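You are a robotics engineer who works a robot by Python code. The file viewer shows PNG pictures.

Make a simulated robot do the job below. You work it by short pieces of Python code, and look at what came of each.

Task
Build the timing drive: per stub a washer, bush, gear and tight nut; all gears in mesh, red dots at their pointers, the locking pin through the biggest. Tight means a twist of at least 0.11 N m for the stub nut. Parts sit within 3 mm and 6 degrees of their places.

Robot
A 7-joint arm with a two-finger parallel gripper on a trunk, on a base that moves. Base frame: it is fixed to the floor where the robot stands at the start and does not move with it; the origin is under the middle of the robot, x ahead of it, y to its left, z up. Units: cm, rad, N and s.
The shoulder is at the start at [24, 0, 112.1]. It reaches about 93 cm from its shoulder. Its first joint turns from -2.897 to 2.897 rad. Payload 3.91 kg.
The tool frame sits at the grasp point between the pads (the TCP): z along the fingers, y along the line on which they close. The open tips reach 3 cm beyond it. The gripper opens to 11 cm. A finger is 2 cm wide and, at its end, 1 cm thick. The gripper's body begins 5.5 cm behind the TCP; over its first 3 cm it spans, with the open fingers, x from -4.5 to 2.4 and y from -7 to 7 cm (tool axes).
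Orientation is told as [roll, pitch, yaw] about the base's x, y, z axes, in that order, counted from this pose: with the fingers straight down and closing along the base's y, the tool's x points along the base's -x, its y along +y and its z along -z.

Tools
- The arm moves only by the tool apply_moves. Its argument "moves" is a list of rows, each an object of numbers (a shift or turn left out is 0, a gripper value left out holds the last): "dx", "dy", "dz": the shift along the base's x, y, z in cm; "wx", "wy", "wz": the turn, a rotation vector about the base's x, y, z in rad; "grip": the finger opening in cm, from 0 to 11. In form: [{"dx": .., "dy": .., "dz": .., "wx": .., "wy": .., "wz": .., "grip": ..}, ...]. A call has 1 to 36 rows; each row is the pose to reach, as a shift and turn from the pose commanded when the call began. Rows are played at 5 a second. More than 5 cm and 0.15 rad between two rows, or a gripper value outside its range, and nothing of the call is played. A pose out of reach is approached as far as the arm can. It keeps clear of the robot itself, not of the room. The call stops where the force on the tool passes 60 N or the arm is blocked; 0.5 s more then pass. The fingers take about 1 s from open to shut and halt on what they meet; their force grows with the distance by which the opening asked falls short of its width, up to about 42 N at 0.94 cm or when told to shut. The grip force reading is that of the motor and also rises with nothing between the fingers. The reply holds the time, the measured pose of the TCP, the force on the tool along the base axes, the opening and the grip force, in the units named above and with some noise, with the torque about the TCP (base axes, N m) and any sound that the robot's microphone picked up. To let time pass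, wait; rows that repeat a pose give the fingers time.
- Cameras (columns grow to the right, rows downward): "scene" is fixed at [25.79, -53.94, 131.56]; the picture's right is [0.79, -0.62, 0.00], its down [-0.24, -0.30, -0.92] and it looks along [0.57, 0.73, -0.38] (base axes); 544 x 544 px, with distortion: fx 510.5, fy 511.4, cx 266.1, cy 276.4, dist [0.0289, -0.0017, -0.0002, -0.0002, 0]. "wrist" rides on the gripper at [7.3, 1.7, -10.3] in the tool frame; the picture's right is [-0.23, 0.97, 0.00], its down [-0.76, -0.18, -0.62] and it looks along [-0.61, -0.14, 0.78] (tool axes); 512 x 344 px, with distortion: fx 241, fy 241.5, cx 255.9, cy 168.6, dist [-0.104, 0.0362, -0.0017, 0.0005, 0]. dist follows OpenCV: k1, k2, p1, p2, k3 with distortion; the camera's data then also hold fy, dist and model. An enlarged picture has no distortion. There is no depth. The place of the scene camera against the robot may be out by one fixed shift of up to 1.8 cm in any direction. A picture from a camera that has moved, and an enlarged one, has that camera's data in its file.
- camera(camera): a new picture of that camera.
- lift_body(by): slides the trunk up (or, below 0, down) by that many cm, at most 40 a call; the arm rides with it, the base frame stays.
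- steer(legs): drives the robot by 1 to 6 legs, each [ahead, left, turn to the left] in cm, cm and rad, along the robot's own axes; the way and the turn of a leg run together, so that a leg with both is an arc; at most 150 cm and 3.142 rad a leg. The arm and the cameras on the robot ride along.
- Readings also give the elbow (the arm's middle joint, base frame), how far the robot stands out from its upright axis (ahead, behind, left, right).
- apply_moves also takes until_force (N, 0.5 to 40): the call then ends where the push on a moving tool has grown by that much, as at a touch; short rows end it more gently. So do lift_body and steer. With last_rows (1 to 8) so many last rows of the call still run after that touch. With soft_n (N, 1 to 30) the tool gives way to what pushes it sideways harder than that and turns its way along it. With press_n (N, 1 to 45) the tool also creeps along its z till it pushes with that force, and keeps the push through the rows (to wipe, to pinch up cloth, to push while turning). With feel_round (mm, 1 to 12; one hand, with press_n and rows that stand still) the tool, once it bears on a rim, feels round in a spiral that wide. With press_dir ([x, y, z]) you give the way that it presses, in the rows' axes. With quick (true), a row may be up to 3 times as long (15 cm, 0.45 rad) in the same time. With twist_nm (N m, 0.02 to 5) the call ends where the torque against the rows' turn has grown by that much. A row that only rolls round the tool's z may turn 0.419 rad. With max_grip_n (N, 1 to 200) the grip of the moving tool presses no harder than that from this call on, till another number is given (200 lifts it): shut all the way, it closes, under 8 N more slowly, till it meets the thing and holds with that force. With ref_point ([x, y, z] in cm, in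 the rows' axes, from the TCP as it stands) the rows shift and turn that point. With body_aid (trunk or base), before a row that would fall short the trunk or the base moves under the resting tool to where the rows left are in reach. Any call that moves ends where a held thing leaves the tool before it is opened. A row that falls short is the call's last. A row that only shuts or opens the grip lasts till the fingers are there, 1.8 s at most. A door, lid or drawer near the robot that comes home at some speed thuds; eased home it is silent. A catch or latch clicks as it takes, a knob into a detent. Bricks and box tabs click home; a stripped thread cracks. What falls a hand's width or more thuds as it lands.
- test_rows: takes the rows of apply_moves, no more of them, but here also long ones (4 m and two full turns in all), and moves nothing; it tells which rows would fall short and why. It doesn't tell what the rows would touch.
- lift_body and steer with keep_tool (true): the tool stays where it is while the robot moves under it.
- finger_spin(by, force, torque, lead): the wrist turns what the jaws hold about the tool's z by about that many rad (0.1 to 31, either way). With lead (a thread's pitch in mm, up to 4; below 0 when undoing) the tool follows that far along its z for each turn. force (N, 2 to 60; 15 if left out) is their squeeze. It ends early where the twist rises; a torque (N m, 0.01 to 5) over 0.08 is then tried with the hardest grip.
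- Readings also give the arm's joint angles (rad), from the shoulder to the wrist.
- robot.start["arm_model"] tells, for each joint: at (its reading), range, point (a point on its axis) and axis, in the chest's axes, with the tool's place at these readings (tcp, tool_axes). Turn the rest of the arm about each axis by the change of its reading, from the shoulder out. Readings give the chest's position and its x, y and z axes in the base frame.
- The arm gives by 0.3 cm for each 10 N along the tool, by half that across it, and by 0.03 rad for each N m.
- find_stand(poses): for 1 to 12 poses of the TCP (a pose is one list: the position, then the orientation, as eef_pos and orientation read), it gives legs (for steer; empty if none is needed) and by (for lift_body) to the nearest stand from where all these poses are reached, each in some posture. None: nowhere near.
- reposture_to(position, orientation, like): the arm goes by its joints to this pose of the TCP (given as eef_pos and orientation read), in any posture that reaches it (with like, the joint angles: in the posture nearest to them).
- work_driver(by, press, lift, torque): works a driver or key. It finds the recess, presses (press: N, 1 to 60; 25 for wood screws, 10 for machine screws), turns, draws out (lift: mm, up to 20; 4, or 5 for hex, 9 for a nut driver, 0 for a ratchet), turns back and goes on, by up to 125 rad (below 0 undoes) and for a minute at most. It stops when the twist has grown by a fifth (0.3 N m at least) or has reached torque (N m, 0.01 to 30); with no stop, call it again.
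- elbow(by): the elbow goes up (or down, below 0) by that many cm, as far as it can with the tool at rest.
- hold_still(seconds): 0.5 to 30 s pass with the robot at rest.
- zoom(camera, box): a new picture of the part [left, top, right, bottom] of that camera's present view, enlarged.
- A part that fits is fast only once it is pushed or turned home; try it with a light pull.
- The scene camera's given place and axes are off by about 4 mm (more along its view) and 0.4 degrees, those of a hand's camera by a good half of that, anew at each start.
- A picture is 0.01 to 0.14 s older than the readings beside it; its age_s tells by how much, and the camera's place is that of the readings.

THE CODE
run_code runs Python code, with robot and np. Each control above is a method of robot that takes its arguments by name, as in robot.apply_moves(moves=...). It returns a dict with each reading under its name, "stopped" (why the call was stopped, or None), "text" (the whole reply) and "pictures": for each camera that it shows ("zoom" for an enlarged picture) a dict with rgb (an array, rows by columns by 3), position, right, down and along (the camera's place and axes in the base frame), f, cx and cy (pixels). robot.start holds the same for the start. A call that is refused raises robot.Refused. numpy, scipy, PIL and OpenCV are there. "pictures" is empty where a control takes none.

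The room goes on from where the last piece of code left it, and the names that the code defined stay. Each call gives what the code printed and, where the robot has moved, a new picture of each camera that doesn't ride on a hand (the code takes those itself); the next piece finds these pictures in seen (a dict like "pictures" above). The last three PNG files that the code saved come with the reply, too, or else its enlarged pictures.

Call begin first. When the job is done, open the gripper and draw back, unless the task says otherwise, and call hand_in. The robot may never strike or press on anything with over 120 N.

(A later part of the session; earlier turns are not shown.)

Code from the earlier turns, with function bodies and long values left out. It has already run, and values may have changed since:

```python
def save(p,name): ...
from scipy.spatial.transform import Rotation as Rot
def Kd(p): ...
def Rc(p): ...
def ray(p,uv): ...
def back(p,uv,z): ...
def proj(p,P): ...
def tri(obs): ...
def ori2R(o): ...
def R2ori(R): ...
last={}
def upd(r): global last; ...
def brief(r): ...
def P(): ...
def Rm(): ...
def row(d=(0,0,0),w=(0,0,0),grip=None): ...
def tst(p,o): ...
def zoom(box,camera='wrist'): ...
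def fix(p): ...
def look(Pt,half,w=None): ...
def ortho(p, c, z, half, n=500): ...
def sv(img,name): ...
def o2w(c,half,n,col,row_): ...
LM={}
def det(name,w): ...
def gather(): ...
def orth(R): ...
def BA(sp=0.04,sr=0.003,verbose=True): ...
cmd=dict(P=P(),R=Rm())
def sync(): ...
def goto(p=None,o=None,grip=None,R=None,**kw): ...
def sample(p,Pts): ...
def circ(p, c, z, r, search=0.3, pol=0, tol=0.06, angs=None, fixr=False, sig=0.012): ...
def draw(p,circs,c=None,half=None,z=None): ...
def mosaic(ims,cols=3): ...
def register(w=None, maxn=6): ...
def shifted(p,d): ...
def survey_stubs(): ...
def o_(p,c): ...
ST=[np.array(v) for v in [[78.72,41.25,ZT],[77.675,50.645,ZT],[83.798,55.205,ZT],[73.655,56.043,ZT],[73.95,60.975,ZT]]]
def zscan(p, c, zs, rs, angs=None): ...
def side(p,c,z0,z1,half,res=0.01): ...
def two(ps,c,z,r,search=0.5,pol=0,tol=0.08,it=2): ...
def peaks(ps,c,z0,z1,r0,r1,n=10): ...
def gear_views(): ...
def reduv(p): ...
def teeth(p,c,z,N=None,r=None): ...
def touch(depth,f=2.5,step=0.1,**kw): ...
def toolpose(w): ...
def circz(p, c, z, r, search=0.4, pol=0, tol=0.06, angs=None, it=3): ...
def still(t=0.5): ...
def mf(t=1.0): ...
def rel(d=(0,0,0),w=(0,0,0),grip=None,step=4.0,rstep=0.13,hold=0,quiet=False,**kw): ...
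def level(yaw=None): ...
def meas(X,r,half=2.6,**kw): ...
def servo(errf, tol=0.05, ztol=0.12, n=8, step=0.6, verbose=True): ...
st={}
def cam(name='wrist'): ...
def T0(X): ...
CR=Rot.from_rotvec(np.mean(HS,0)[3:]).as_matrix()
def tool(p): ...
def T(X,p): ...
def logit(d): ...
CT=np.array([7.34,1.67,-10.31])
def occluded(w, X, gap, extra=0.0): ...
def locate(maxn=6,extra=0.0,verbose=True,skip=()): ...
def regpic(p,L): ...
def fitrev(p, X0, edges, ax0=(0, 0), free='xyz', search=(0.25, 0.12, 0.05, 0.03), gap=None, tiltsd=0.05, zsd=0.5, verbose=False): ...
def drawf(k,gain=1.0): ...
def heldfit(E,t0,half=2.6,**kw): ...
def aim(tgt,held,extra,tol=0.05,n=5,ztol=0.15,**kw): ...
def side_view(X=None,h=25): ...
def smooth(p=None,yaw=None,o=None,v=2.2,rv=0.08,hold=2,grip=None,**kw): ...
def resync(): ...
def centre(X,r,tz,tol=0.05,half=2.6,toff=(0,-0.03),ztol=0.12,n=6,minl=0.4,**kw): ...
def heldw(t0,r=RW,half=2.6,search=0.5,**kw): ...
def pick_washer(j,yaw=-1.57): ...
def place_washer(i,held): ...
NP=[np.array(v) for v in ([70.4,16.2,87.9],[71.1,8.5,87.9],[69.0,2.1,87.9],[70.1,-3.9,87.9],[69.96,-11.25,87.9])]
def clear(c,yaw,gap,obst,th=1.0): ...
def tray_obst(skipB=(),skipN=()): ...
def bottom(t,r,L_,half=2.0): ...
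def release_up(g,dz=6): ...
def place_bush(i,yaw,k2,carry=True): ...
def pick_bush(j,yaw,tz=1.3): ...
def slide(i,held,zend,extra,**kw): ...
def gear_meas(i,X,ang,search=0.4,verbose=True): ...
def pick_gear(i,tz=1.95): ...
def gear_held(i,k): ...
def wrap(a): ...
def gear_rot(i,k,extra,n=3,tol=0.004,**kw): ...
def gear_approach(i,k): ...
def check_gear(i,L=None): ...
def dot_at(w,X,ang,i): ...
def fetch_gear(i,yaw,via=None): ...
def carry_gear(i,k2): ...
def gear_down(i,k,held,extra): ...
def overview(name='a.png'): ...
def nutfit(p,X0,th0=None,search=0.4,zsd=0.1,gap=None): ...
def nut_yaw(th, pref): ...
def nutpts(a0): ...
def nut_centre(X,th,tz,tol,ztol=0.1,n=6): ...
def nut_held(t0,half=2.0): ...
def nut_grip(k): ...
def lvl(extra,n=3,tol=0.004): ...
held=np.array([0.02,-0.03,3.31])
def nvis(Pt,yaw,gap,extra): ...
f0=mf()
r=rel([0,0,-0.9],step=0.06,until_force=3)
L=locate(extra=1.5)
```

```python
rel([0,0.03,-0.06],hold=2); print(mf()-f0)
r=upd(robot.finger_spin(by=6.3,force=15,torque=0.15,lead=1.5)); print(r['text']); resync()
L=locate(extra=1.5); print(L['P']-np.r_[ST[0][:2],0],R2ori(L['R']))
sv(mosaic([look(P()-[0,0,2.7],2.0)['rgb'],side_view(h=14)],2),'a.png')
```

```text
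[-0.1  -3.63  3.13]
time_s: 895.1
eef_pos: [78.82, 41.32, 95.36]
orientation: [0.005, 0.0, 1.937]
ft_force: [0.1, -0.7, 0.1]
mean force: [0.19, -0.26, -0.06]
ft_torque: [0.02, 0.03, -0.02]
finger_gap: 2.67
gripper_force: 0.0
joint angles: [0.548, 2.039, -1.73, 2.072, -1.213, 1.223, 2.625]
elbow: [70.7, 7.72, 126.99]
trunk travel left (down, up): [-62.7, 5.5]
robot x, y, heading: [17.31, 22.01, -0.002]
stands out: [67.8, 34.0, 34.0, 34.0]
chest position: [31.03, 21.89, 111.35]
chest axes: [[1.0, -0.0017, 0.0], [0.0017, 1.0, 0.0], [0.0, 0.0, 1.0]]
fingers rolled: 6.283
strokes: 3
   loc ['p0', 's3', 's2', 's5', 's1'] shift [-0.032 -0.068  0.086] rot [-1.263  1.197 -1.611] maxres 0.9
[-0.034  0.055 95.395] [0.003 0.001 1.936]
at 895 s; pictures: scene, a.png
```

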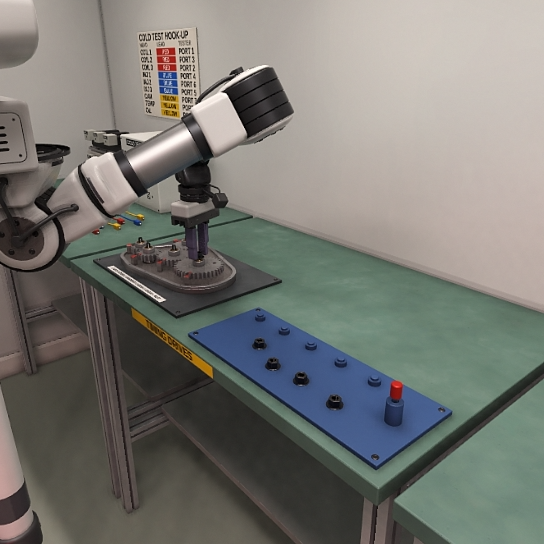

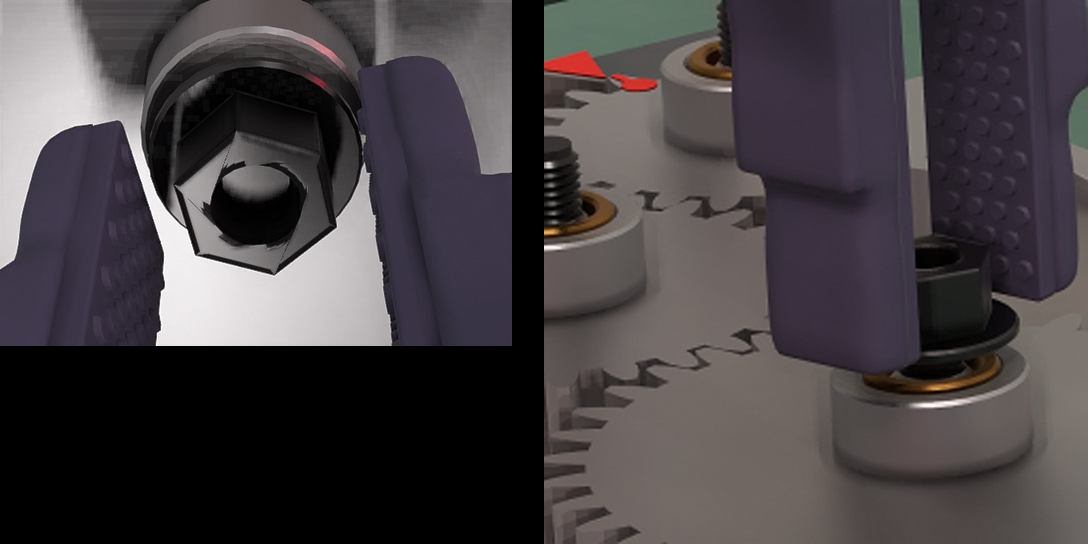

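```python
def nut_z(i,z0,L=None):
    if L is None: L=locate(extra=1.5,verbose=False)
    z=regpic(look(np.r_[ST[i][:2],z0-0.5],2.0,L['w']),L); best=None
    for zz_ in (z0-0.25,z0,z0+0.25):
        k=nutfit(z,np.r_[ST[i][:2],zz_],None,search=0.09,zsd=0.02,gap=last['finger_gap'])
        if best is None or k['inl']>best['inl']: best=k
    k=best; o=z['position']; v=k['X']-o; t=((ST[i][:2]-o[:2])@v[:2])/(v[:2]@v[:2]); k['z']=o[2]+t*v[2]
    print('   nut',i,'top z',round(k['z'],3),'hex',round(np.degrees(k['th']),1),'inl',round(k['inl'],2),'tool z',round(L['P'][2],2)); return k
ka=nut_z(0,93.3,L)
r=upd(robot.finger_spin(by=12.6,force=15,torque=0.16,lead=1.5)); print(r['text']); resync()
kb=nut_z(0,93.0)
sv(mosaic([drawf(ka),drawf(kb),side_view(np.r_[ST[0][:2],92.3],14)]),'a.png')
```

```text
nut 0 top z 93.378 hex 20.8 inl 0.81 tool z 95.4
time_s: 949.0
eef_pos: [78.81, 41.19, 95.09]
orientation: [-0.006, -0.009, -1.246]
ft_force: [0.1, 0.2, 0.3]
mean force: [0.22, -0.02, -0.01]
ft_torque: [-0.01, 0.04, 0.01]
finger_gap: 2.68
gripper_force: 0.0
joint angles: [0.562, 1.824, -1.604, 2.07, -1.361, 1.433, -0.41]
elbow: [72.4, 6.0, 120.42]
trunk travel left (down, up): [-62.7, 5.5]
robot x, y, heading: [17.31, 22.01, -0.002]
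stands out: [67.8, 34.0, 34.0, 34.0]
chest position: [31.03, 21.89, 111.35]
chest axes: [[1.0, -0.0017, 0.0], [0.0017, 1.0, 0.0], [0.0, 0.0, 1.0]]
fingers rolled: 12.601
strokes: 6
   nut 0 top z 93.122 hex 18.1 inl 0.84 tool z 95.1
at 949 s; pictures: scene, a.png
```

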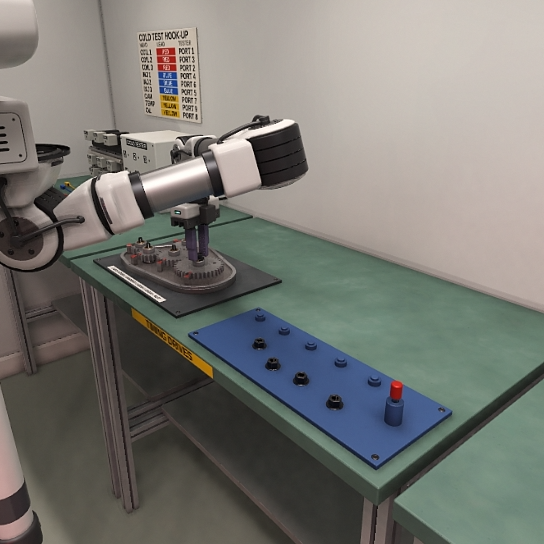

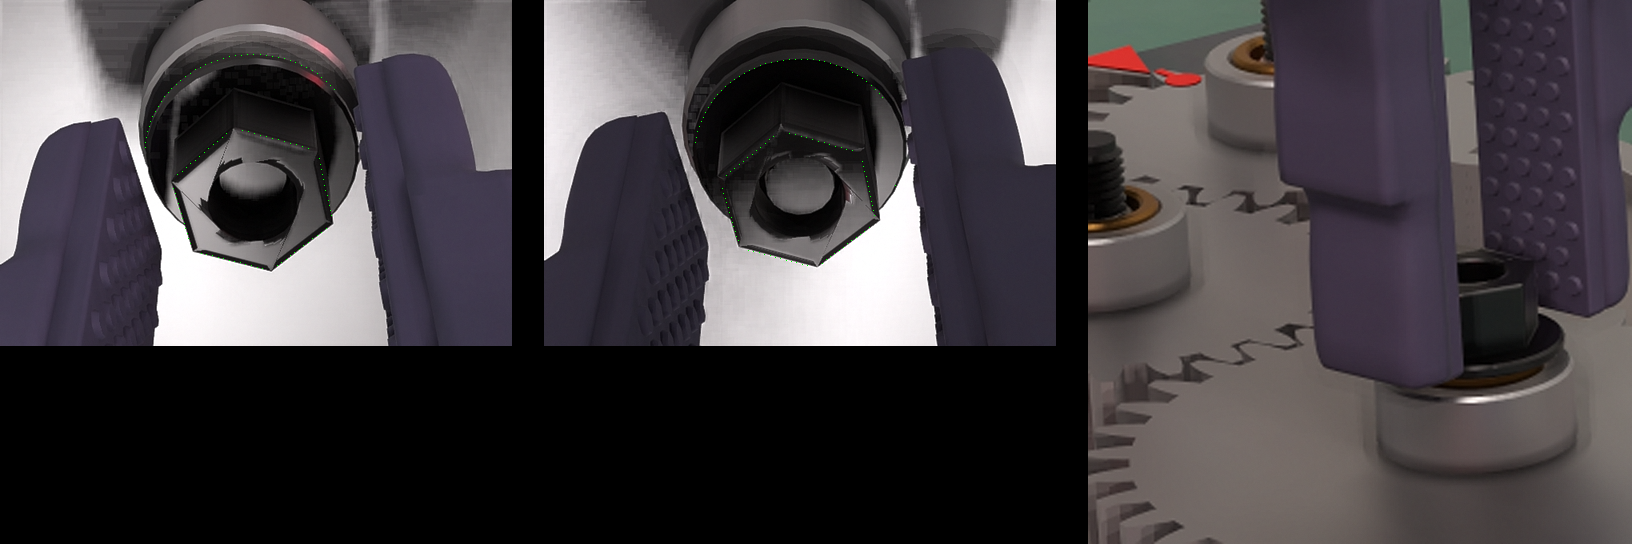

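```python
rel([0,0,0.1],hold=1)
r=upd(robot.finger_spin(by=19,force=15,torque=0.16,lead=1.5)); print(r['text']); resync()
kb=nut_z(0,92.85)
sv(mosaic([drawf(kb),side_view(np.r_[ST[0][:2],92.3],14)],2),'a.png')
```

```text
time_s: 982.4
eef_pos: [78.74, 41.25, 95.04]
orientation: [-0.002, -0.015, -1.823]
ft_force: [0.1, 0.6, -0.7]
mean force: [0.04, -0.06, 0.19]
ft_torque: [0.03, 0.0, 0.01]
finger_gap: 2.68
gripper_force: 0.1
joint angles: [0.557, 1.885, -1.642, 2.066, -1.318, 1.375, 0.15]
elbow: [72.25, 6.54, 122.2]
trunk travel left (down, up): [-62.8, 5.5]
robot x, y, heading: [17.31, 22.01, -0.002]
stands out: [67.8, 34.0, 34.0, 34.0]
chest position: [31.03, 21.89, 111.35]
chest axes: [[1.0, -0.0017, 0.0], [0.0017, 1.0, 0.0], [0.0, 0.0, 1.0]]
fingers rolled: 6.336
strokes: 5
stopped: the twist at the wrist rose to the torque asked for
   nut 0 top z 92.958 hex -13.8 inl 0.84 tool z 95.09
at 982 s; pictures: scene, a.png
```

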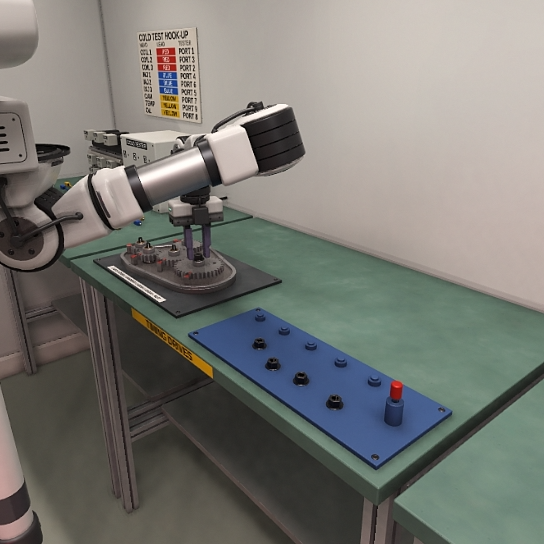

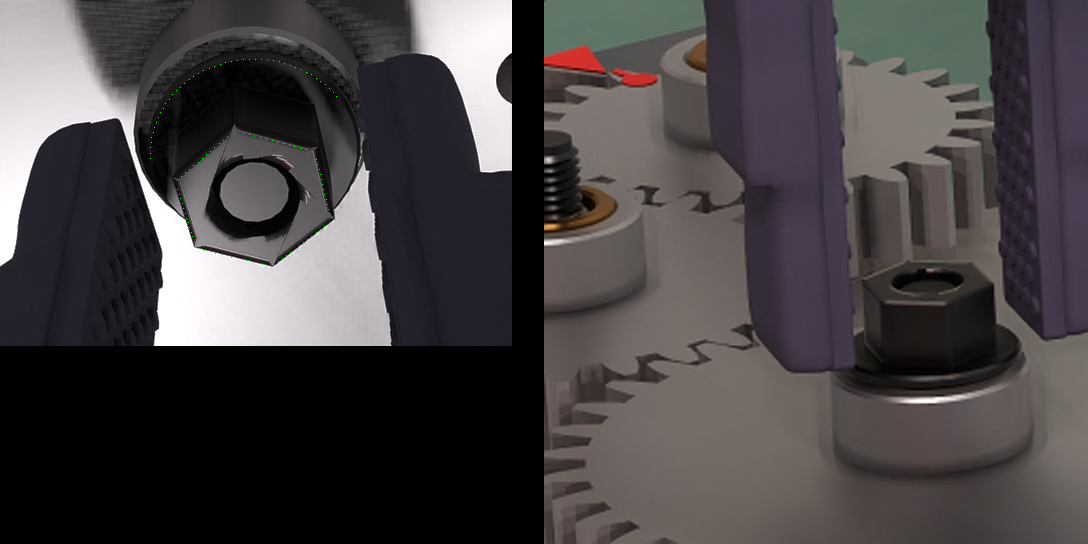

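```python
def mt(n=6):
    A=[]
    for _ in range(n):
        r=still(0.5); A.append(np.r_[r['ft_torque'],r['mean force']])
    return np.mean(A,0)
def recentre(i,ztool,yaw=None):
    L=locate(extra=1.5,verbose=False); o=R2ori(L['R']); w=Rot.from_matrix(ori2R([0,0,o[2] if yaw is None else yaw])@L['R'].T).as_rotvec(); rel(w=w,hold=2)
    aim(np.r_[ST[i][:2],ztool-2.6],np.array([0,-0.025,2.6]),1.5,tol=0.04,n=5,ztol=0.08)
def proof(i,k,lim=0.15):
    y=nut_yaw(k['th'],R2ori(Rm())[2]); recentre(i,k['z']+2.15,y)
    t0=mt(); rel(grip=0,hold=5,max_grip_n=200); t=mt()-t0; print('   gripped',t,last['finger_gap']); tot=0
    for j in range(14):
        a=0.012 if t[2]>0.05 else 0.02
        rel(w=[0,0,-a],hold=1); tot+=a; t=mt(5)-t0; print('   turned',round(tot,3),'Tz',round(t[2],3),'F',t[3:],last.get('sound',''))
        if t[2]>lim: break
    rel(grip=2.7,hold=4); return t[2]
tq=proof(0,kb); kc=nut_z(0,92.96); print(last.keys())
sv(drawf(kc),'a.png')
```

```text
err [0.011 0.018 0.008]
   gripped [ 0.003  0.005 -0.013  0.03  -0.155 -0.082] 1.62
   turned 0.02 Tz 0.043 F [0.016 0.02  0.133] 
   turned 0.04 Tz 0.041 F [0.082 0.03  0.199] 
   turned 0.06 Tz 0.057 F [ 0.042  0.11  -0.013] 
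   turned 0.072 Tz 0.079 F [ 0.104 -0.11   0.033] 
   turned 0.084 Tz 0.063 F [ 0.102  0.026 -0.059] 
   turned 0.096 Tz 0.059 F [ 0.226 -0.008  0.047] 
   turned 0.108 Tz 0.049 F [ 0.184 -0.218 -0.185] 
   turned 0.128 Tz 0.067 F [0.238 0.03  0.021] 
   turned 0.14 Tz 0.069 F [ 0.082 -0.196  0.009] 
   turned 0.152 Tz 0.045 F [0.51  0.444 0.169] 
   turned 0.172 Tz 0.055 F [ 0.146 -0.102  0.137] 
   turned 0.184 Tz 0.055 F [-0.004  0.012  0.133] 
   turned 0.196 Tz 0.059 F [0.136 0.018 0.065] 
   turned 0.208 Tz 0.075 F [ 0.198 -0.114 -0.129] 
   nut 0 top z 92.962 hex -24.8 inl 0.9 tool z 95.1
dict_keys(['stopped', 'text', 'time_s', 'eef_pos', 'orientation', 'ft_force', 'mean force', 'ft_torque', 'finger_gap', 'gripper_force', 'joint angles', 'elbow', "joints allow a turn about the tool's z of", 'trunk travel left (down, up)', 'robot x, y, heading', 'stands out', 'chest position', 'chest axes', 'pictures'])
at 1036 s; pictures: scene, a.png
```

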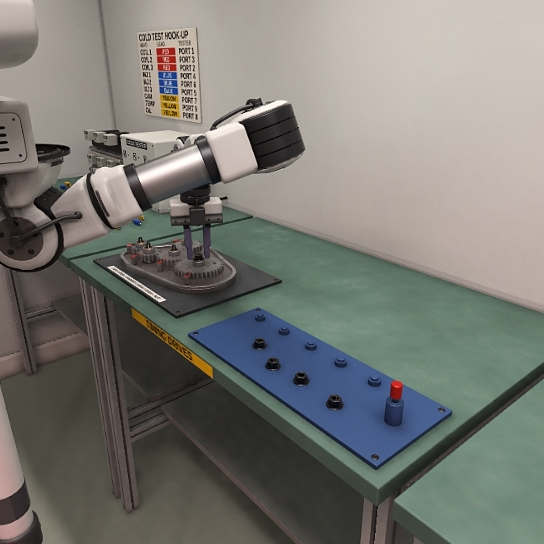

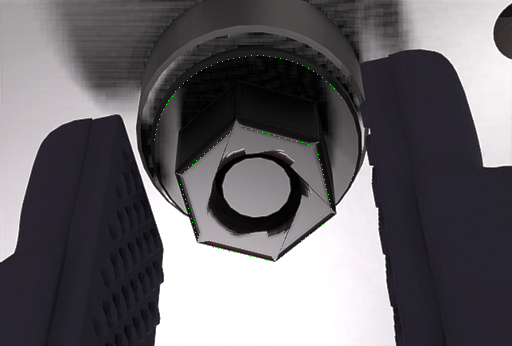

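```python
def tighten(i,k,lim=0.16,maxa=1.6,a=0.06,first=True):
    if first:
        y=nut_yaw(k['th'],R2ori(Rm())[2]); recentre(i,k['z']+2.15,y)
        st['t0']=mt(10); rel(grip=0,hold=5,max_grip_n=200)
    t0=st['t0']; t=mt(4)-t0; print('   gripped',t,last['finger_gap']); tot=0
    while tot<maxa:
        aa=a if t[2]<0.11 else a/2
        r=rel(w=[0,0,-aa],hold=0,twist_nm=0.2); tot+=aa; t=mt(5)-t0; print('   turned',round(tot,3),'Tz now',r['ft_torque'][2],'standing',round(t[2],3),'F',t[3:].round(1),'gap',last['finger_gap'],[l for l in r['text'].split('\n') if 'sound' in l or 'hear' in l])
        if t[2]>lim or r['stopped']: break
    return t[2]
tq=tighten(0,kc,maxa=0.9)
sv(look(P()-[0,0,2.7],2.0)['rgb'],'a.png')
```

```text
err [0.029 0.001 0.011]
   gripped [ 0.004 -0.008  0.016 -0.059 -0.076  0.049] 1.61
STOPPED stopped in row 1: the torque grew by the amount asked; the commanded pose is now the measured one
   turned 0.06 Tz now -0.02 standing -0.03 F [-0.1 -0.  -0. ] gap 1.61 []
at 1049 s; pictures: scene, a.png
```

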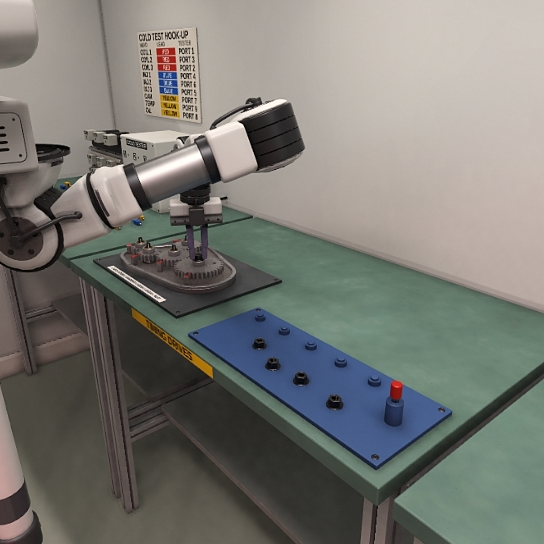

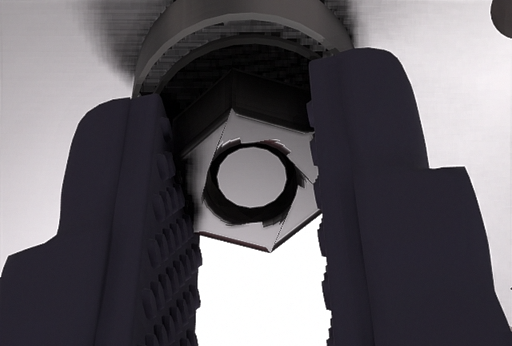

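```python
print(last['text'])
def probe(tq,ang=0.03,n=15):
    y0=last['orientation'][2]; q0=last['joint angles'][6]
    r=rel(w=[0,0,-ang],rstep=ang/n,twist_nm=tq,quiet=True)
    print('   limit',tq,'dyaw',round(wrap(r['orientation'][2]-y0),4),'Tz',r['ft_torque'][2],'|',(r['stopped'] or 'no stop')[:60],[k_ for k_ in r if 'sound' in k_ or 'hear' in k_]); sync(); return r
for tq in (0.08,0.12,0.12,0.15):
    r=probe(tq)
    if not r['stopped']: break
print(mt(5)-st['t0'])
rel(grip=2.7,hold=4); kc=nut_z(0,92.96); sv(drawf(kc),'a.png')
```

```text
time_s: 1049.1
eef_pos: [78.72, 41.21, 95.04]
orientation: [-0.002, 0.002, -2.055]
ft_force: [0.8, 0.7, 0.0]
mean force: [0.02, -0.23, 0.13]
ft_torque: [0.02, 0.0, -0.02]
finger_gap: 1.61
gripper_force: 42.1
joint angles: [0.567, 1.904, -1.651, 2.077, -1.311, 1.34, 0.379]
elbow: [71.7, 6.62, 122.88]
trunk travel left (down, up): [-62.8, 5.5]
robot x, y, heading: [17.31, 22.01, -0.002]
stands out: [69.1, 34.0, 34.0, 34.0]
chest position: [31.03, 21.89, 111.35]
chest axes: [[1.0, -0.0017, 0.0], [0.0017, 1.0, 0.0], [0.0, 0.0, 1.0]]
   limit 0.08 dyaw -0.004 Tz 0.0 | stopped in row 6: the torque grew by the amount asked; the c []
   limit 0.12 dyaw -0.004 Tz -0.02 | stopped in row 6: the torque grew by the amount asked; the c []
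   limit 0.12 dyaw -0.003 Tz -0.01 | stopped in row 5: the torque grew by the amount asked; the c []
   limit 0.15 dyaw -0.003 Tz -0.04 | stopped in row 5: the torque grew by the amount asked; the c []
[-0.008 -0.011 -0.03  -0.12  -0.003 -0.016]
   nut 0 top z 92.958 hex -28.3 inl 0.9 tool z 95.1
at 1059 s; pictures: scene, a.png
```

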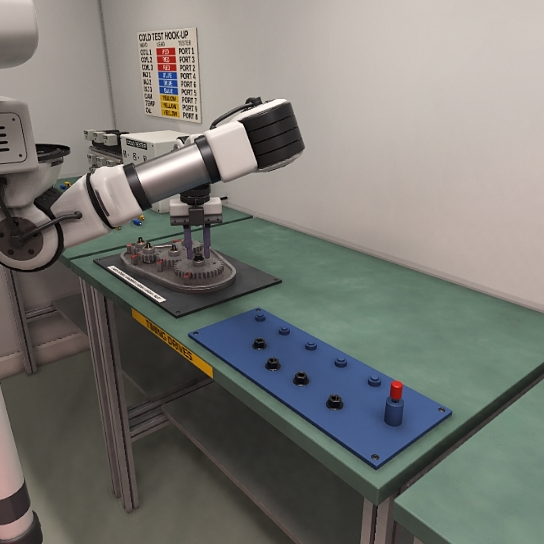

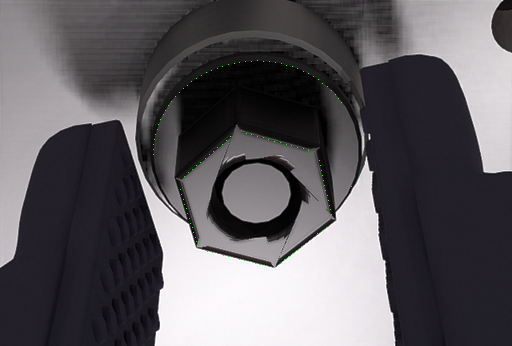

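```python
KNOWN={'stopped','text','time_s','eef_pos','orientation','ft_force','mean force','ft_torque','finger_gap','gripper_force','joint angles','elbow',"joints allow a turn about the tool's z of",'trunk travel left (down, up)','robot x, y, heading','stands out','chest position','chest axes','pictures'}
def upd(r):
    global last
    last=r
    for l in r['text'].split('\n'):
        if l.split(':')[0] not in KNOWN and not l.startswith('stopped in row'): print('   >>',l)
    return r
def fetch_nut(j,pref):
    smooth([cmd['P'][0],cmd['P'][1],99.5],v=1.2); resync()
    smooth([NP[j][0],NP[j][1],99],yaw=pref,grip=3.4,v=2.5); smooth([NP[j][0],NP[j][1],92.3],v=1.5)
    z=look(NP[j]-[0,0,0.5],2.3); k=nutfit(z,np.r_[NP[j][:2],87.88],None,search=0.75,zsd=0.05); print(k['X'],np.degrees(k['th']),k['inl']); sv(drawf(k),'c.png'); assert k['inl']>0.6
    y=nut_yaw(k['th']-0.015,pref); print('yaw',y)
    smooth([k['X'][0],k['X'][1],91.7],yaw=y,v=1.5)
    k=nut_centre(k['X'],k['th'],3.8,0.1,0.3)
    dy=wrap(nut_yaw(k['th'],y)-last['orientation'][2])
    if abs(dy)>0.015: rel(w=[0,0,dy],hold=1)
    r=rel([0,0,-(k['t'][2]-2.12)+0.3],step=0.3,until_force=4); assert not r['stopped']
    k=nut_centre(k['X'],k['th'],2.16,0.03,0.07,n=7); tpre=k['t']
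    r=rel(grip=0,hold=5,max_grip_n=30); brief(r)
    k1=nut_held(tpre); rel([0,0,1.0],step=0.25); smooth([cmd['P'][0],cmd['P'][1],99],v=1.3); return tpre,k1
def onray(k,z):
    o=T(k['pic']['position'],k['pic']); return o+(k['t']-o)*(z-o[2])/(k['t'][2]-o[2])
def seat_nut(i,yaw,tpre,k1):
    smooth([ST[i][0],ST[i][1],99],yaw=yaw,v=1.5); k3=nut_held(k1['t']); a,b=onray(k1,tpre[2]),onray(k3,tpre[2]); print('   pre',tpre,'gripped',a,'now',b)
    sv(mosaic([drawf(k1),drawf(k3)],2),'c.png'); assert np.linalg.norm(a-b)<0.1
    held=np.array([(tpre[0]+a[0]+b[0])/3+0.02,-0.03,tpre[2]+1.18])
    smooth([ST[i][0],ST[i][1],93.3+held[2]],v=1.0); lvl(1.5)
    aim(np.r_[ST[i][:2],92.95],held,1.5,tol=0.03,n=6)
    f0=mf(); r=rel([0,0,-1.0],step=0.06,until_force=3,quiet=True); F=mf()-f0
    L=locate(extra=1.5,verbose=False); X=L['P']+L['R']@held-np.r_[ST[i][:2],0]; print('   rests at',X,'F',F,bool(r['stopped'])); 
    return X
tpre,k1=fetch_nut(1,-1.5)
X=seat_nut(1,-0.6,tpre,k1)
sv(mosaic([look(P()-[0,0,2.7],2.0)['rgb'],side_view(h=14)],2),'a.png')
```

```text
[71.338  8.613 87.762] 14.006597332785027 0.8028169014084507
yaw -1.341335086336742
       [71.285  8.546 87.729] 14.0 0.85
   err [-0.146 -0.102 -0.12 ]
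       [71.301  8.579 87.62 ] 13.4 0.79
   err [-0.015  0.052 -0.069]
       [71.292  8.587 87.835] 13.8 0.82
   err [-0.032  0.097 -0.179]
       [71.318  8.531 87.719] 13.2 0.8
   err [ 0.057 -0.016 -0.048]
       [71.307  8.598 87.785] 13.2 0.81
   err [-0.013 -0.098  0.071]
       [71.315  8.607 87.774] 13.0 0.77
   err [ 0.026 -0.057  0.018]
       [71.304  8.572 87.704] 13.4 0.8
   err [-0.025 -0.036 -0.015]
t 1073.8 pos [71.32, 8.63, 89.96] ori [-0.004, 0.004, -1.338] F [0.2, -0.6, 0.1] T [0.02, -0.02, 0.01] gap 1.6 gf 25.2 stop None
   held [-0.03  -0.052  2.208] hex -0.5 inl 1.0 gap 1.6
   held [-0.162 -0.063  2.311] hex 0.5 inl 0.98 gap 1.6
   pre [-0.029 -0.063  2.175] gripped [-0.01  -0.048  2.175] now [-0.081 -0.046  2.175]
   tilt [0.002 0.004] 6 0.3
   err [-0.054  0.021 -0.409]
   err [-0.051  0.024  0.004]
   err [ 0.041 -0.038  0.022]
   err [ 0.031 -0.038  0.017]
   err [ 0.032 -0.036  0.017]
   err [-0.053  0.025  0.026]
   rests at [ 0.043 -0.046 92.183] F [-0.04  0.04  0.34] True
at 1094 s; pictures: scene, c.png, a.png
```

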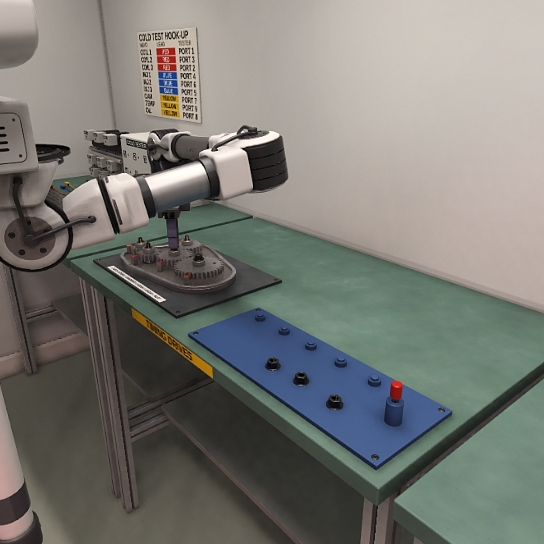

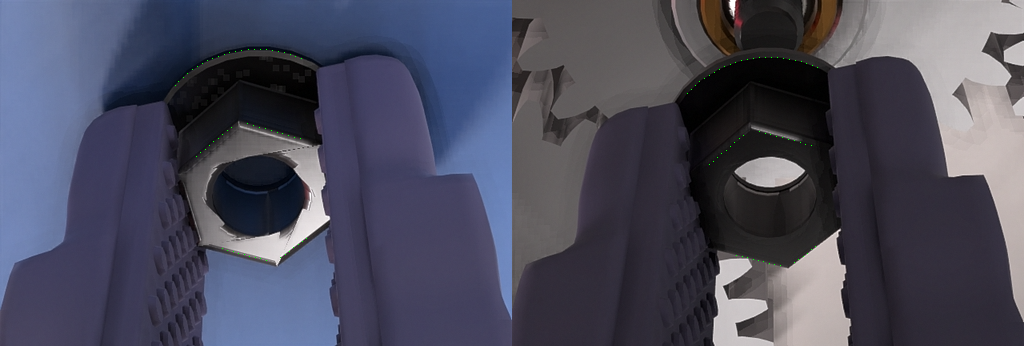

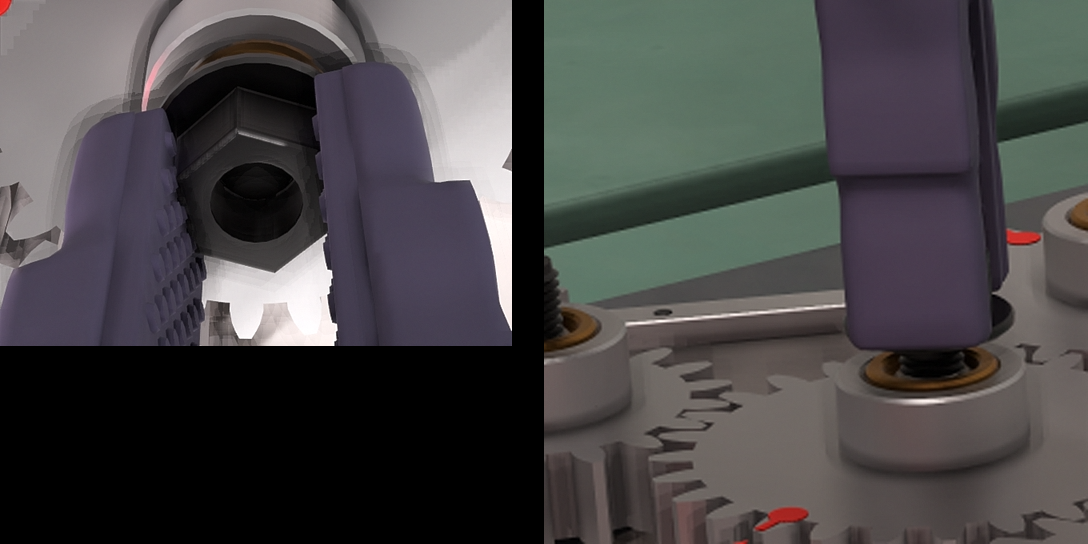

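```python
rel([0,0,-0.05],hold=2)
r=upd(robot.finger_spin(by=12.57,force=15,torque=0.16,lead=1.5)); resync()
k=nut_z(1,93.2)
y=nut_yaw(k['th'],R2ori(Rm())[2]); recentre(1,k['z']+2.17,y)
t0=mt(6); rel(grip=0,hold=5,max_grip_n=200)
for tq in (0.05,0.08,0.12):
    r=probe(tq)
print(mt(5)-t0)
r=rel(w=[0,0,-0.06],twist_nm=0.08); print(r['stopped'], mt(5)-t0)
rel(grip=2.7,hold=4)
sv(mosaic([drawf(k),side_view(np.r_[ST[1][:2],92.3],14)],2),'a.png')
```

```text
>> fingers rolled: 12.566
   >> strokes: 5
   nut 1 top z 93.286 hex -4.9 inl 0.85 tool z 95.28
   err [-0.011 -0.005  0.17 ]
   err [-0.015 -0.057 -0.027]
   err [0.035 0.058 0.011]
   err [-0.042 -0.042 -0.003]
   err [0.044 0.027 0.015]
   limit 0.05 dyaw -0.027 Tz 0.03 | no stop []
   limit 0.08 dyaw -0.032 Tz 0.02 | no stop []
   limit 0.12 dyaw -0.024 Tz 0.03 | no stop []
[-0.001  0.026  0.017  2.187  2.852 -0.018]
None [ 0.117 -0.102  0.013  3.525  1.114  0.006]
at 1156 s; pictures: scene, a.png
```

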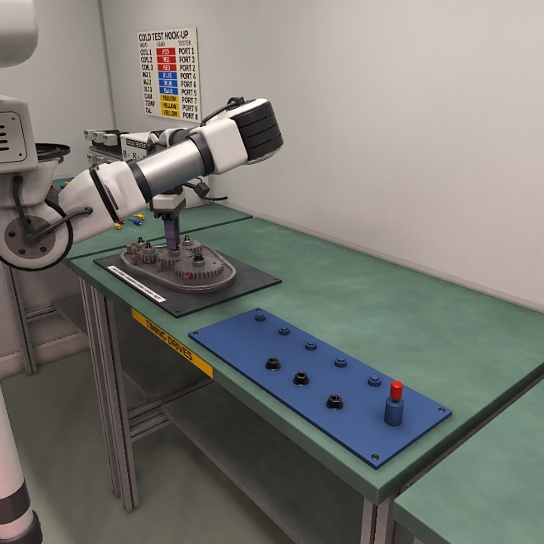

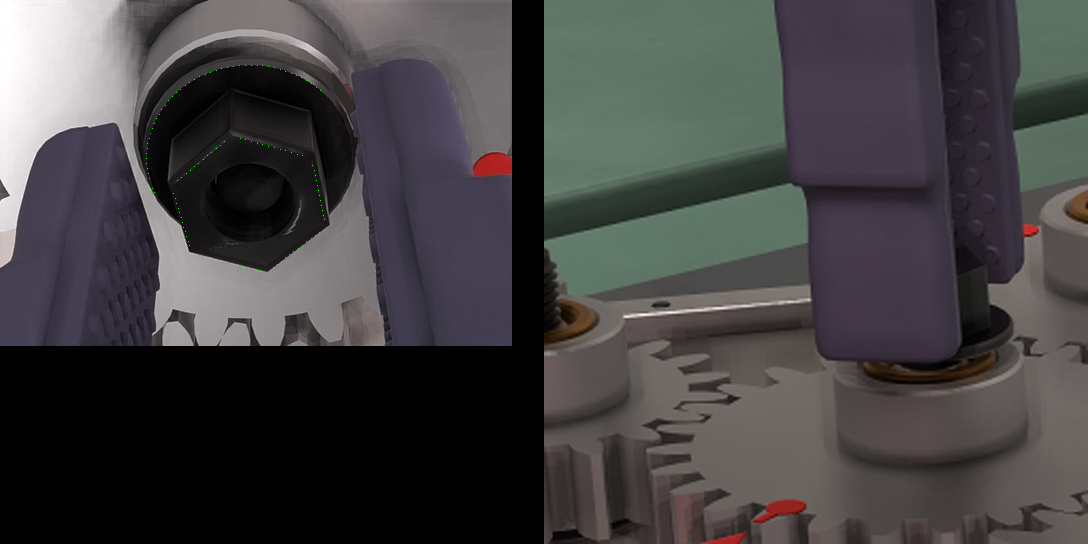

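```python
def verify(i,k,tq=0.15):
    y=nut_yaw(k['th'],R2ori(Rm())[2]); recentre(i,k['z']+2.17,y)
    rel(grip=0,hold=5,max_grip_n=200); tot=0; stops=0
    for j in range(8):
        y0=last['orientation'][2]; r=probe(tq,0.06,30); d=abs(wrap(r['orientation'][2]-y0)); tot+=d
        if r['stopped'] and d<0.012: stops+=1
        if stops>=1: break
    rel(grip=2.7,hold=4); k=nut_z(i,k['z']); print('   extra turn',round(tot,3),'held',stops); return k,stops
r=upd(robot.finger_spin(by=25,force=15,torque=0.16,lead=1.5)); resync()
k=nut_z(1,92.96)
k,ok=verify(1,k)
sv(mosaic([drawf(k),side_view(np.r_[ST[1][:2],92.3],14)],2),'a.png')
```

```text
>> fingers rolled: 12.968
   >> strokes: 7
   nut 1 top z 92.955 hex 14.8 inl 0.74 tool z 95.2
   err [-0.02   0.046 -0.072]
   err [-0.012  0.043  0.03 ]
   err [ 0.002 -0.104  0.032]
   err [ 0.058 -0.017 -0.074]
   err [ 0.055 -0.016 -0.071]
   limit 0.15 dyaw -0.056 Tz 0.13 | no stop []
   limit 0.15 dyaw -0.059 Tz 0.15 | no stop []
   limit 0.15 dyaw -0.059 Tz 0.15 | no stop []
   limit 0.15 dyaw -0.062 Tz 0.19 | no stop []
   limit 0.15 dyaw -0.06 Tz 0.2 | no stop []
   limit 0.15 dyaw -0.059 Tz 0.21 | no stop []
   limit 0.15 dyaw -0.057 Tz 0.18 | no stop []
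   limit 0.15 dyaw -0.064 Tz 0.18 | no stop []
   nut 1 top z 92.943 hex -11.2 inl 0.81 tool z 95.19
   extra turn 0.476 held 0
at 1278 s; pictures: scene, a.png
```

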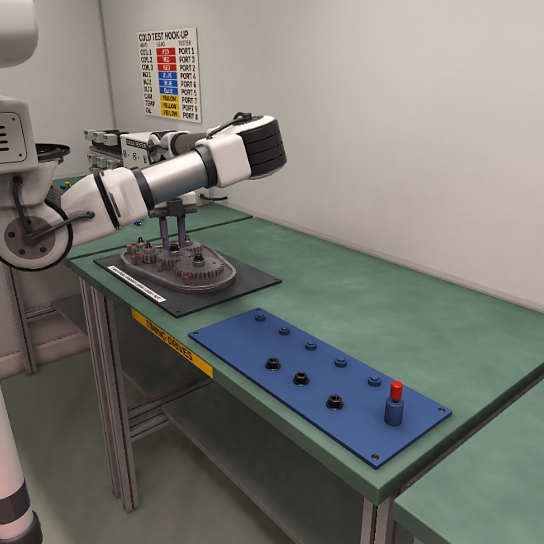

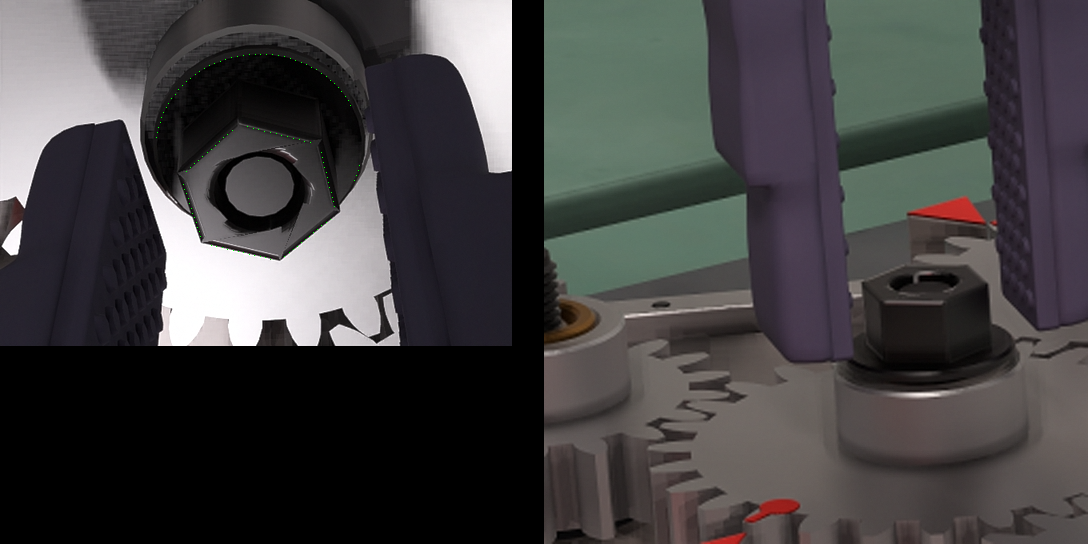

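```python
def verify(i,k,want=0.165):
    y=nut_yaw(k['th'],R2ori(Rm())[2]); recentre(i,k['z']+2.17,y)
    t0=mt(8)[2]; rel(grip=0,hold=5,max_grip_n=200); tot=0; Ts=[]
    for j in range(12):
        y0=last['orientation'][2]; r=rel(w=[0,0,-0.04],rstep=0.002,twist_nm=0.28,quiet=True); tot+=abs(wrap(r['orientation'][2]-y0))
        a=r['ft_torque'][2]-t0; b=mt(3)[2]-t0; Ts.append((round(a,2),round(b,3)))
        if r['stopped']: print('   stop',r['stopped'][:50]); sync(); break
        if j>=1 and np.mean([(p+3*q)/4 for p,q in Ts[-2:]])>=want: break
    rel(grip=2.7,hold=4); print('   nut',i,'extra turn',round(tot,3),'torques',[(float(a),float(b)) for a,b in Ts]); return nut_z(i,k['z'])
def over_nut(i,yaw):
    smooth([cmd['P'][0],cmd['P'][1],98],v=1.2); smooth([ST[i][0],ST[i][1],98],yaw=yaw,grip=2.9,v=1.5); smooth([ST[i][0],ST[i][1],96.5],v=1.0)
    return nut_z(i,92.95)
k=over_nut(0,-1.1); k=verify(0,k)
sv(mosaic([drawf(k),side_view(np.r_[ST[0][:2],92.3],14)],2),'a.png')
```

```text
nut 0 top z 92.885 hex -28.6 inl 0.92 tool z 96.44
   err [ 0.119 -0.051 -1.346]
   err [0.021 0.026 0.002]
   nut 0 extra turn 0.436 torques [(0.15, 0.064), (0.15, 0.071), (0.18, 0.094), (0.17, 0.071), (0.1, 0.098), (0.21, 0.091), (0.21, 0.098), (0.23, 0.084), (0.16, 0.091), (0.16, 0.084), (0.24, 0.091), (0.26, 0.121)]
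   nut 0 top z 92.945 hex 4.9 inl 0.8 tool z 95.07
at 1373 s; pictures: scene, a.png
```

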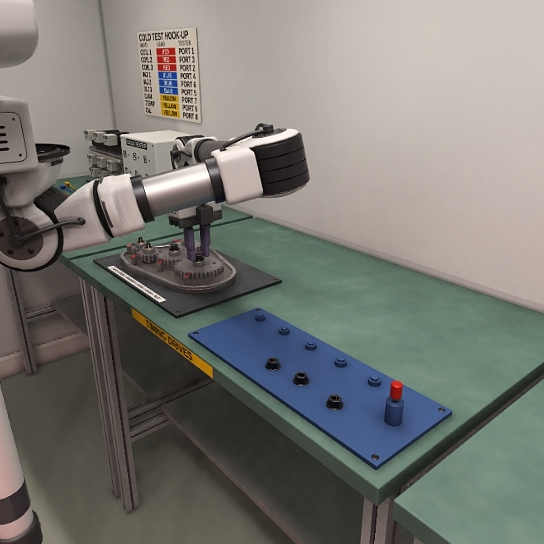

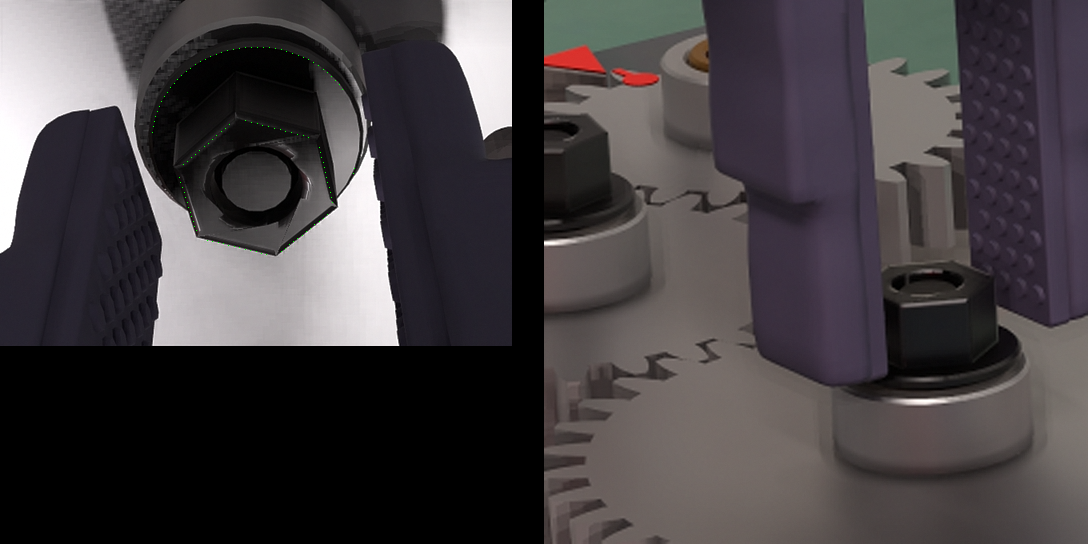

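```python
def verify(i,k,want=0.16):
    y=nut_yaw(k['th'],R2ori(Rm())[2]); recentre(i,k['z']+2.17,y)
    t0=mt(8)[2]; rel(grip=0,hold=5,max_grip_n=200); tot=0; Ts=[]
    for j in range(9):
        y0=last['orientation'][2]; r=rel(w=[0,0,-0.04],rstep=0.002,twist_nm=0.28,quiet=True); tot+=abs(wrap(r['orientation'][2]-y0))
        Ts.append(round(float(r['ft_torque'][2]-t0),2))
        if r['stopped']: print('   stop',r['stopped'][:50]); sync(); break
        if j>=2 and np.mean(Ts[-3:])>=want: break
    rel(grip=2.7,hold=4); print('   nut',i,'extra turn',round(tot,3),'torques',Ts); return nut_z(i,k['z'])
def screw(i):
    rel([0,0,-0.05],hold=2)
    r=upd(robot.finger_spin(by=12.57,force=15,torque=0.17,lead=1.5)); print('   ',r['stopped']); resync()
    k=nut_z(i,93.25); assert k['z']<93.4
    recentre(i,k['z']+2.17,nut_yaw(k['th'],R2ori(Rm())[2]))
    r=upd(robot.finger_spin(by=25,force=15,torque=0.17,lead=1.5)); print('   ',r['stopped']); resync()
    k=nut_z(i,92.96); assert k['z']<93.06
    k=verify(i,k); return [drawf(k),side_view(np.r_[ST[i][:2],92.3],14)]
tpre,k1=fetch_nut(2,-1.5)
X=seat_nut(2,-1.0,tpre,k1); assert 92.1<X[2]<92.35
ims=screw(2); sv(mosaic(ims,2),'a.png')
```

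```text
[69.019  2.107 87.916] 5.938082654298558 0.8661971830985915
yaw -1.4821572332218225
       [69.069  1.923 87.828] 6.1 0.87
   err [ 0.066 -0.097  0.03 ]
       [69.054  2.143 87.903] 6.5 0.91
   err [ 0.008 -0.039 -0.004]
       [69.032  2.005 87.888] 6.2 0.9
   err [-0.016  0.033 -0.288]
       [69.134  2.149 87.867] 6.5 0.92
   err [-0.025  0.043  0.032]
       [69.11   2.018 87.839] 6.5 0.92
   err [ 0.058 -0.025 -0.078]
       [69.087  1.989 87.885] 6.5 0.92
   err [-0.025  0.034  0.017]
       [68.988  2.047 87.987] 6.5 0.87
   err [ 0.056 -0.03   0.007]
       [69.118  2.029 87.911] 6.4 0.93
   err [-0.089 -0.057  0.001]
       [68.96   1.965 87.875] 6.2 0.92
   err [-0.022  0.034  0.01 ]
t 1389.6 pos [69.0, 2.14, 89.98] ori [0.001, 0.0, -1.457] F [0.0, -0.1, -1.1] T [-0.02, 0.0, -0.02] gap 1.65 gf 24.7 stop None
   held [-0.017 -0.071  2.125] hex -0.4 inl 0.88 gap 1.65
   held [-0.195 -0.058  2.347] hex -0.4 inl 1.0 gap 1.65
   pre [ 0.036 -0.048  2.15 ] gripped [-0.032 -0.074  2.15 ] now [-0.078 -0.032  2.15 ]
   tilt [-0.002 -0.004] 6 0.4
   tilt [0.004 0.003] 6 0.5
   err [ 0.002  0.075 -0.336]
   err [-0.066 -0.015 -0.016]
   err [ 0.069  0.021 -0.011]
   err [-0.068 -0.007 -0.012]
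   err [-0.003  0.01  -0.008]
   rests at [-0.004 -0.027 92.241] F [ 0.17 -0.05  0.23] True
   >> fingers rolled: 12.566
   >> strokes: 5
    None
   nut 2 top z 93.24 hex -30.9 inl 0.75 tool z 95.32
   err [-0.001 -0.016  0.113]
   err [ 0.009 -0.033  0.02 ]
   >> fingers rolled: 12.793
   >> strokes: 7
    the twist at the wrist rose to the torque asked for
   nut 2 top z 93.013 hex 1.0 inl 0.68 tool z 95.02
   err [-0.023  0.036  0.153]
   err [ 0.064 -0.042 -0.021]
   err [-0.03   0.023  0.065]
   nut 2 extra turn 0.195 torques [-0.14, 0.01, 0.2, 0.19, 0.15]
   nut 2 top z 92.971 hex -9.5 inl 0.87 tool z 95.11
at 1543 s; pictures: scene, c.png, a.png
```

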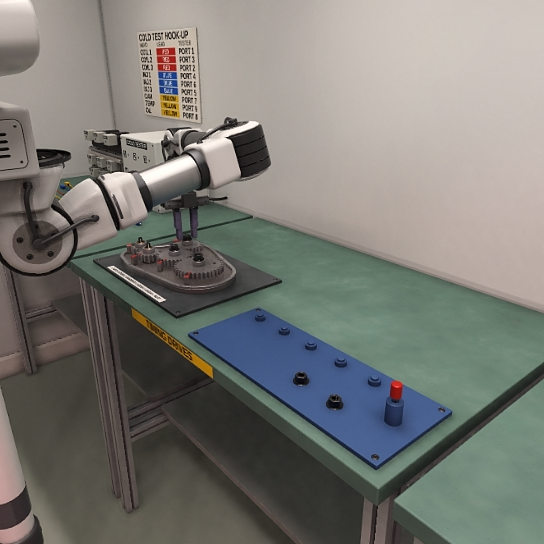

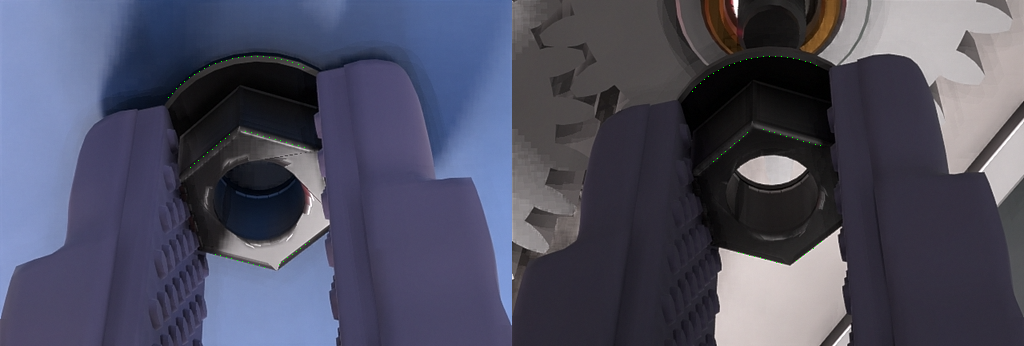

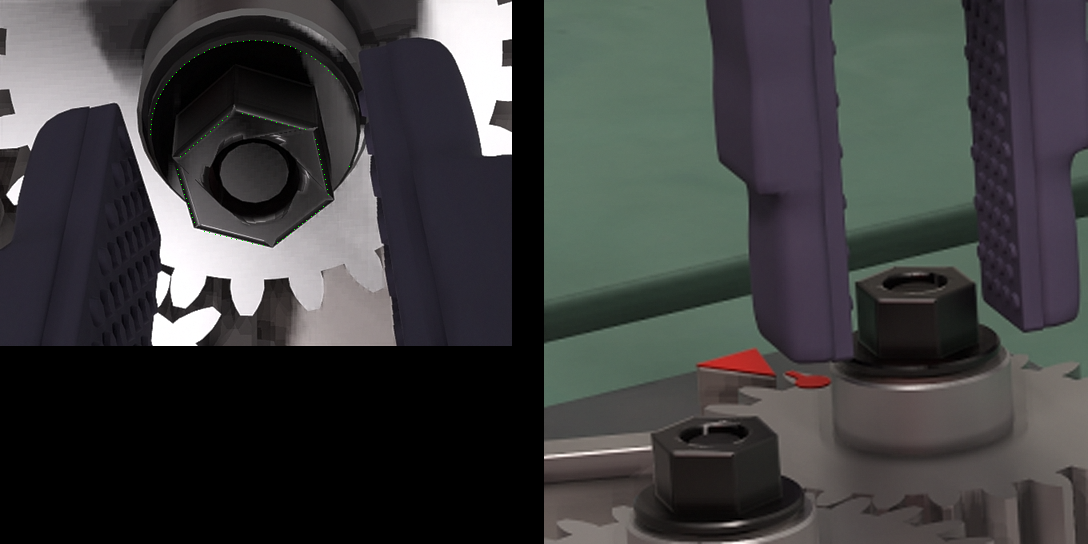

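```python
r=still(0.5); brief(r); print(cmd['P'],r['robot x, y, heading'])
assert r['finger_gap']>2.5 and np.linalg.norm(P()[:2]-ST[2][:2])<0.5
tpre,k1=fetch_nut(3,-1.5)
X=seat_nut(3,-0.5,tpre,k1)
sv(mosaic([look(P()-[0,0,2.7],2.0)['rgb'],side_view(h=14)],2),'a.png')
```

```text
t 1543.2 pos [83.94, 55.2, 95.11] ori [-0.004, 0.0, -1.751] F [0.9, -0.6, -0.1] T [-0.01, 0.05, 0.01] gap 2.68 gf 0.1 stop None
[83.867 55.185 95.062] [17.31, 22.01, -0.002]
[69.884 -3.932 87.809] -12.876345929578338 0.823943661971831
yaw -1.8105309588918086
       [69.849 -4.091 87.531] -12.8 0.82
   err [-0.024 -0.201 -0.291]
       [69.941 -3.883 87.784] -14.0 0.8
   err [0.059 0.174 0.176]
       [69.728 -3.934 87.854] -10.6 0.71
   err [0.02  0.107 0.137]
       [69.964 -3.973 87.868] -8.1 0.68
   err [ 0.069  0.077 -0.304]
       [69.776 -4.11  87.774] -11.1 0.77
   err [-0.052 -0.1   -0.176]
       [69.89  -3.998 87.815] -14.3 0.77
   err [0.036 0.032 0.139]
       [69.744 -4.038 87.584] -12.1 0.84
   err [-0.058 -0.102 -0.209]
       [69.85  -4.017 87.833] -8.1 0.64
   err [0.008 0.04  0.077]
       [69.748 -4.173 87.739] -11.4 0.79
   err [-0.059 -0.104 -0.228]
       [69.771 -3.956 87.848] -14.5 0.81
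   err [0.031 0.033 0.091]
t 1563.8 pos [69.97, -4.12, 90.03] ori [0.01, 0.0, -1.76] F [-0.5, 0.5, 3.1] T [0.02, 0.03, 0.0] gap 1.64 gf 23.9 stop None
   held [ 0.233 -0.022  2.065] hex 5.5 inl 0.7 gap 1.64
   held [ 0.035 -0.058  2.324] hex -0.2 inl 1.0 gap 1.64
   pre [ 0.038 -0.005  2.069] gripped [ 0.23  -0.023  2.069] now [ 0.182 -0.025  2.069]
   tilt [-0.002  0.006] 6 0.6
   tilt [-0.    -0.007] 6 0.9
   tilt [-0.002  0.007] 6 0.6
   err [ 0.234 -0.066 -0.458]
   err [0.029 0.073 0.047]
   err [-0.058 -0.037 -0.084]
   err [-0.061 -0.034 -0.083]
   err [0.036 0.071 0.069]
   err [-0.018 -0.009 -0.024]
   rests at [ 0.045 -0.037 92.449] F [ 1.49 -1.54  0.45] True
at 1586 s; pictures: scene, c.png, a.png
```

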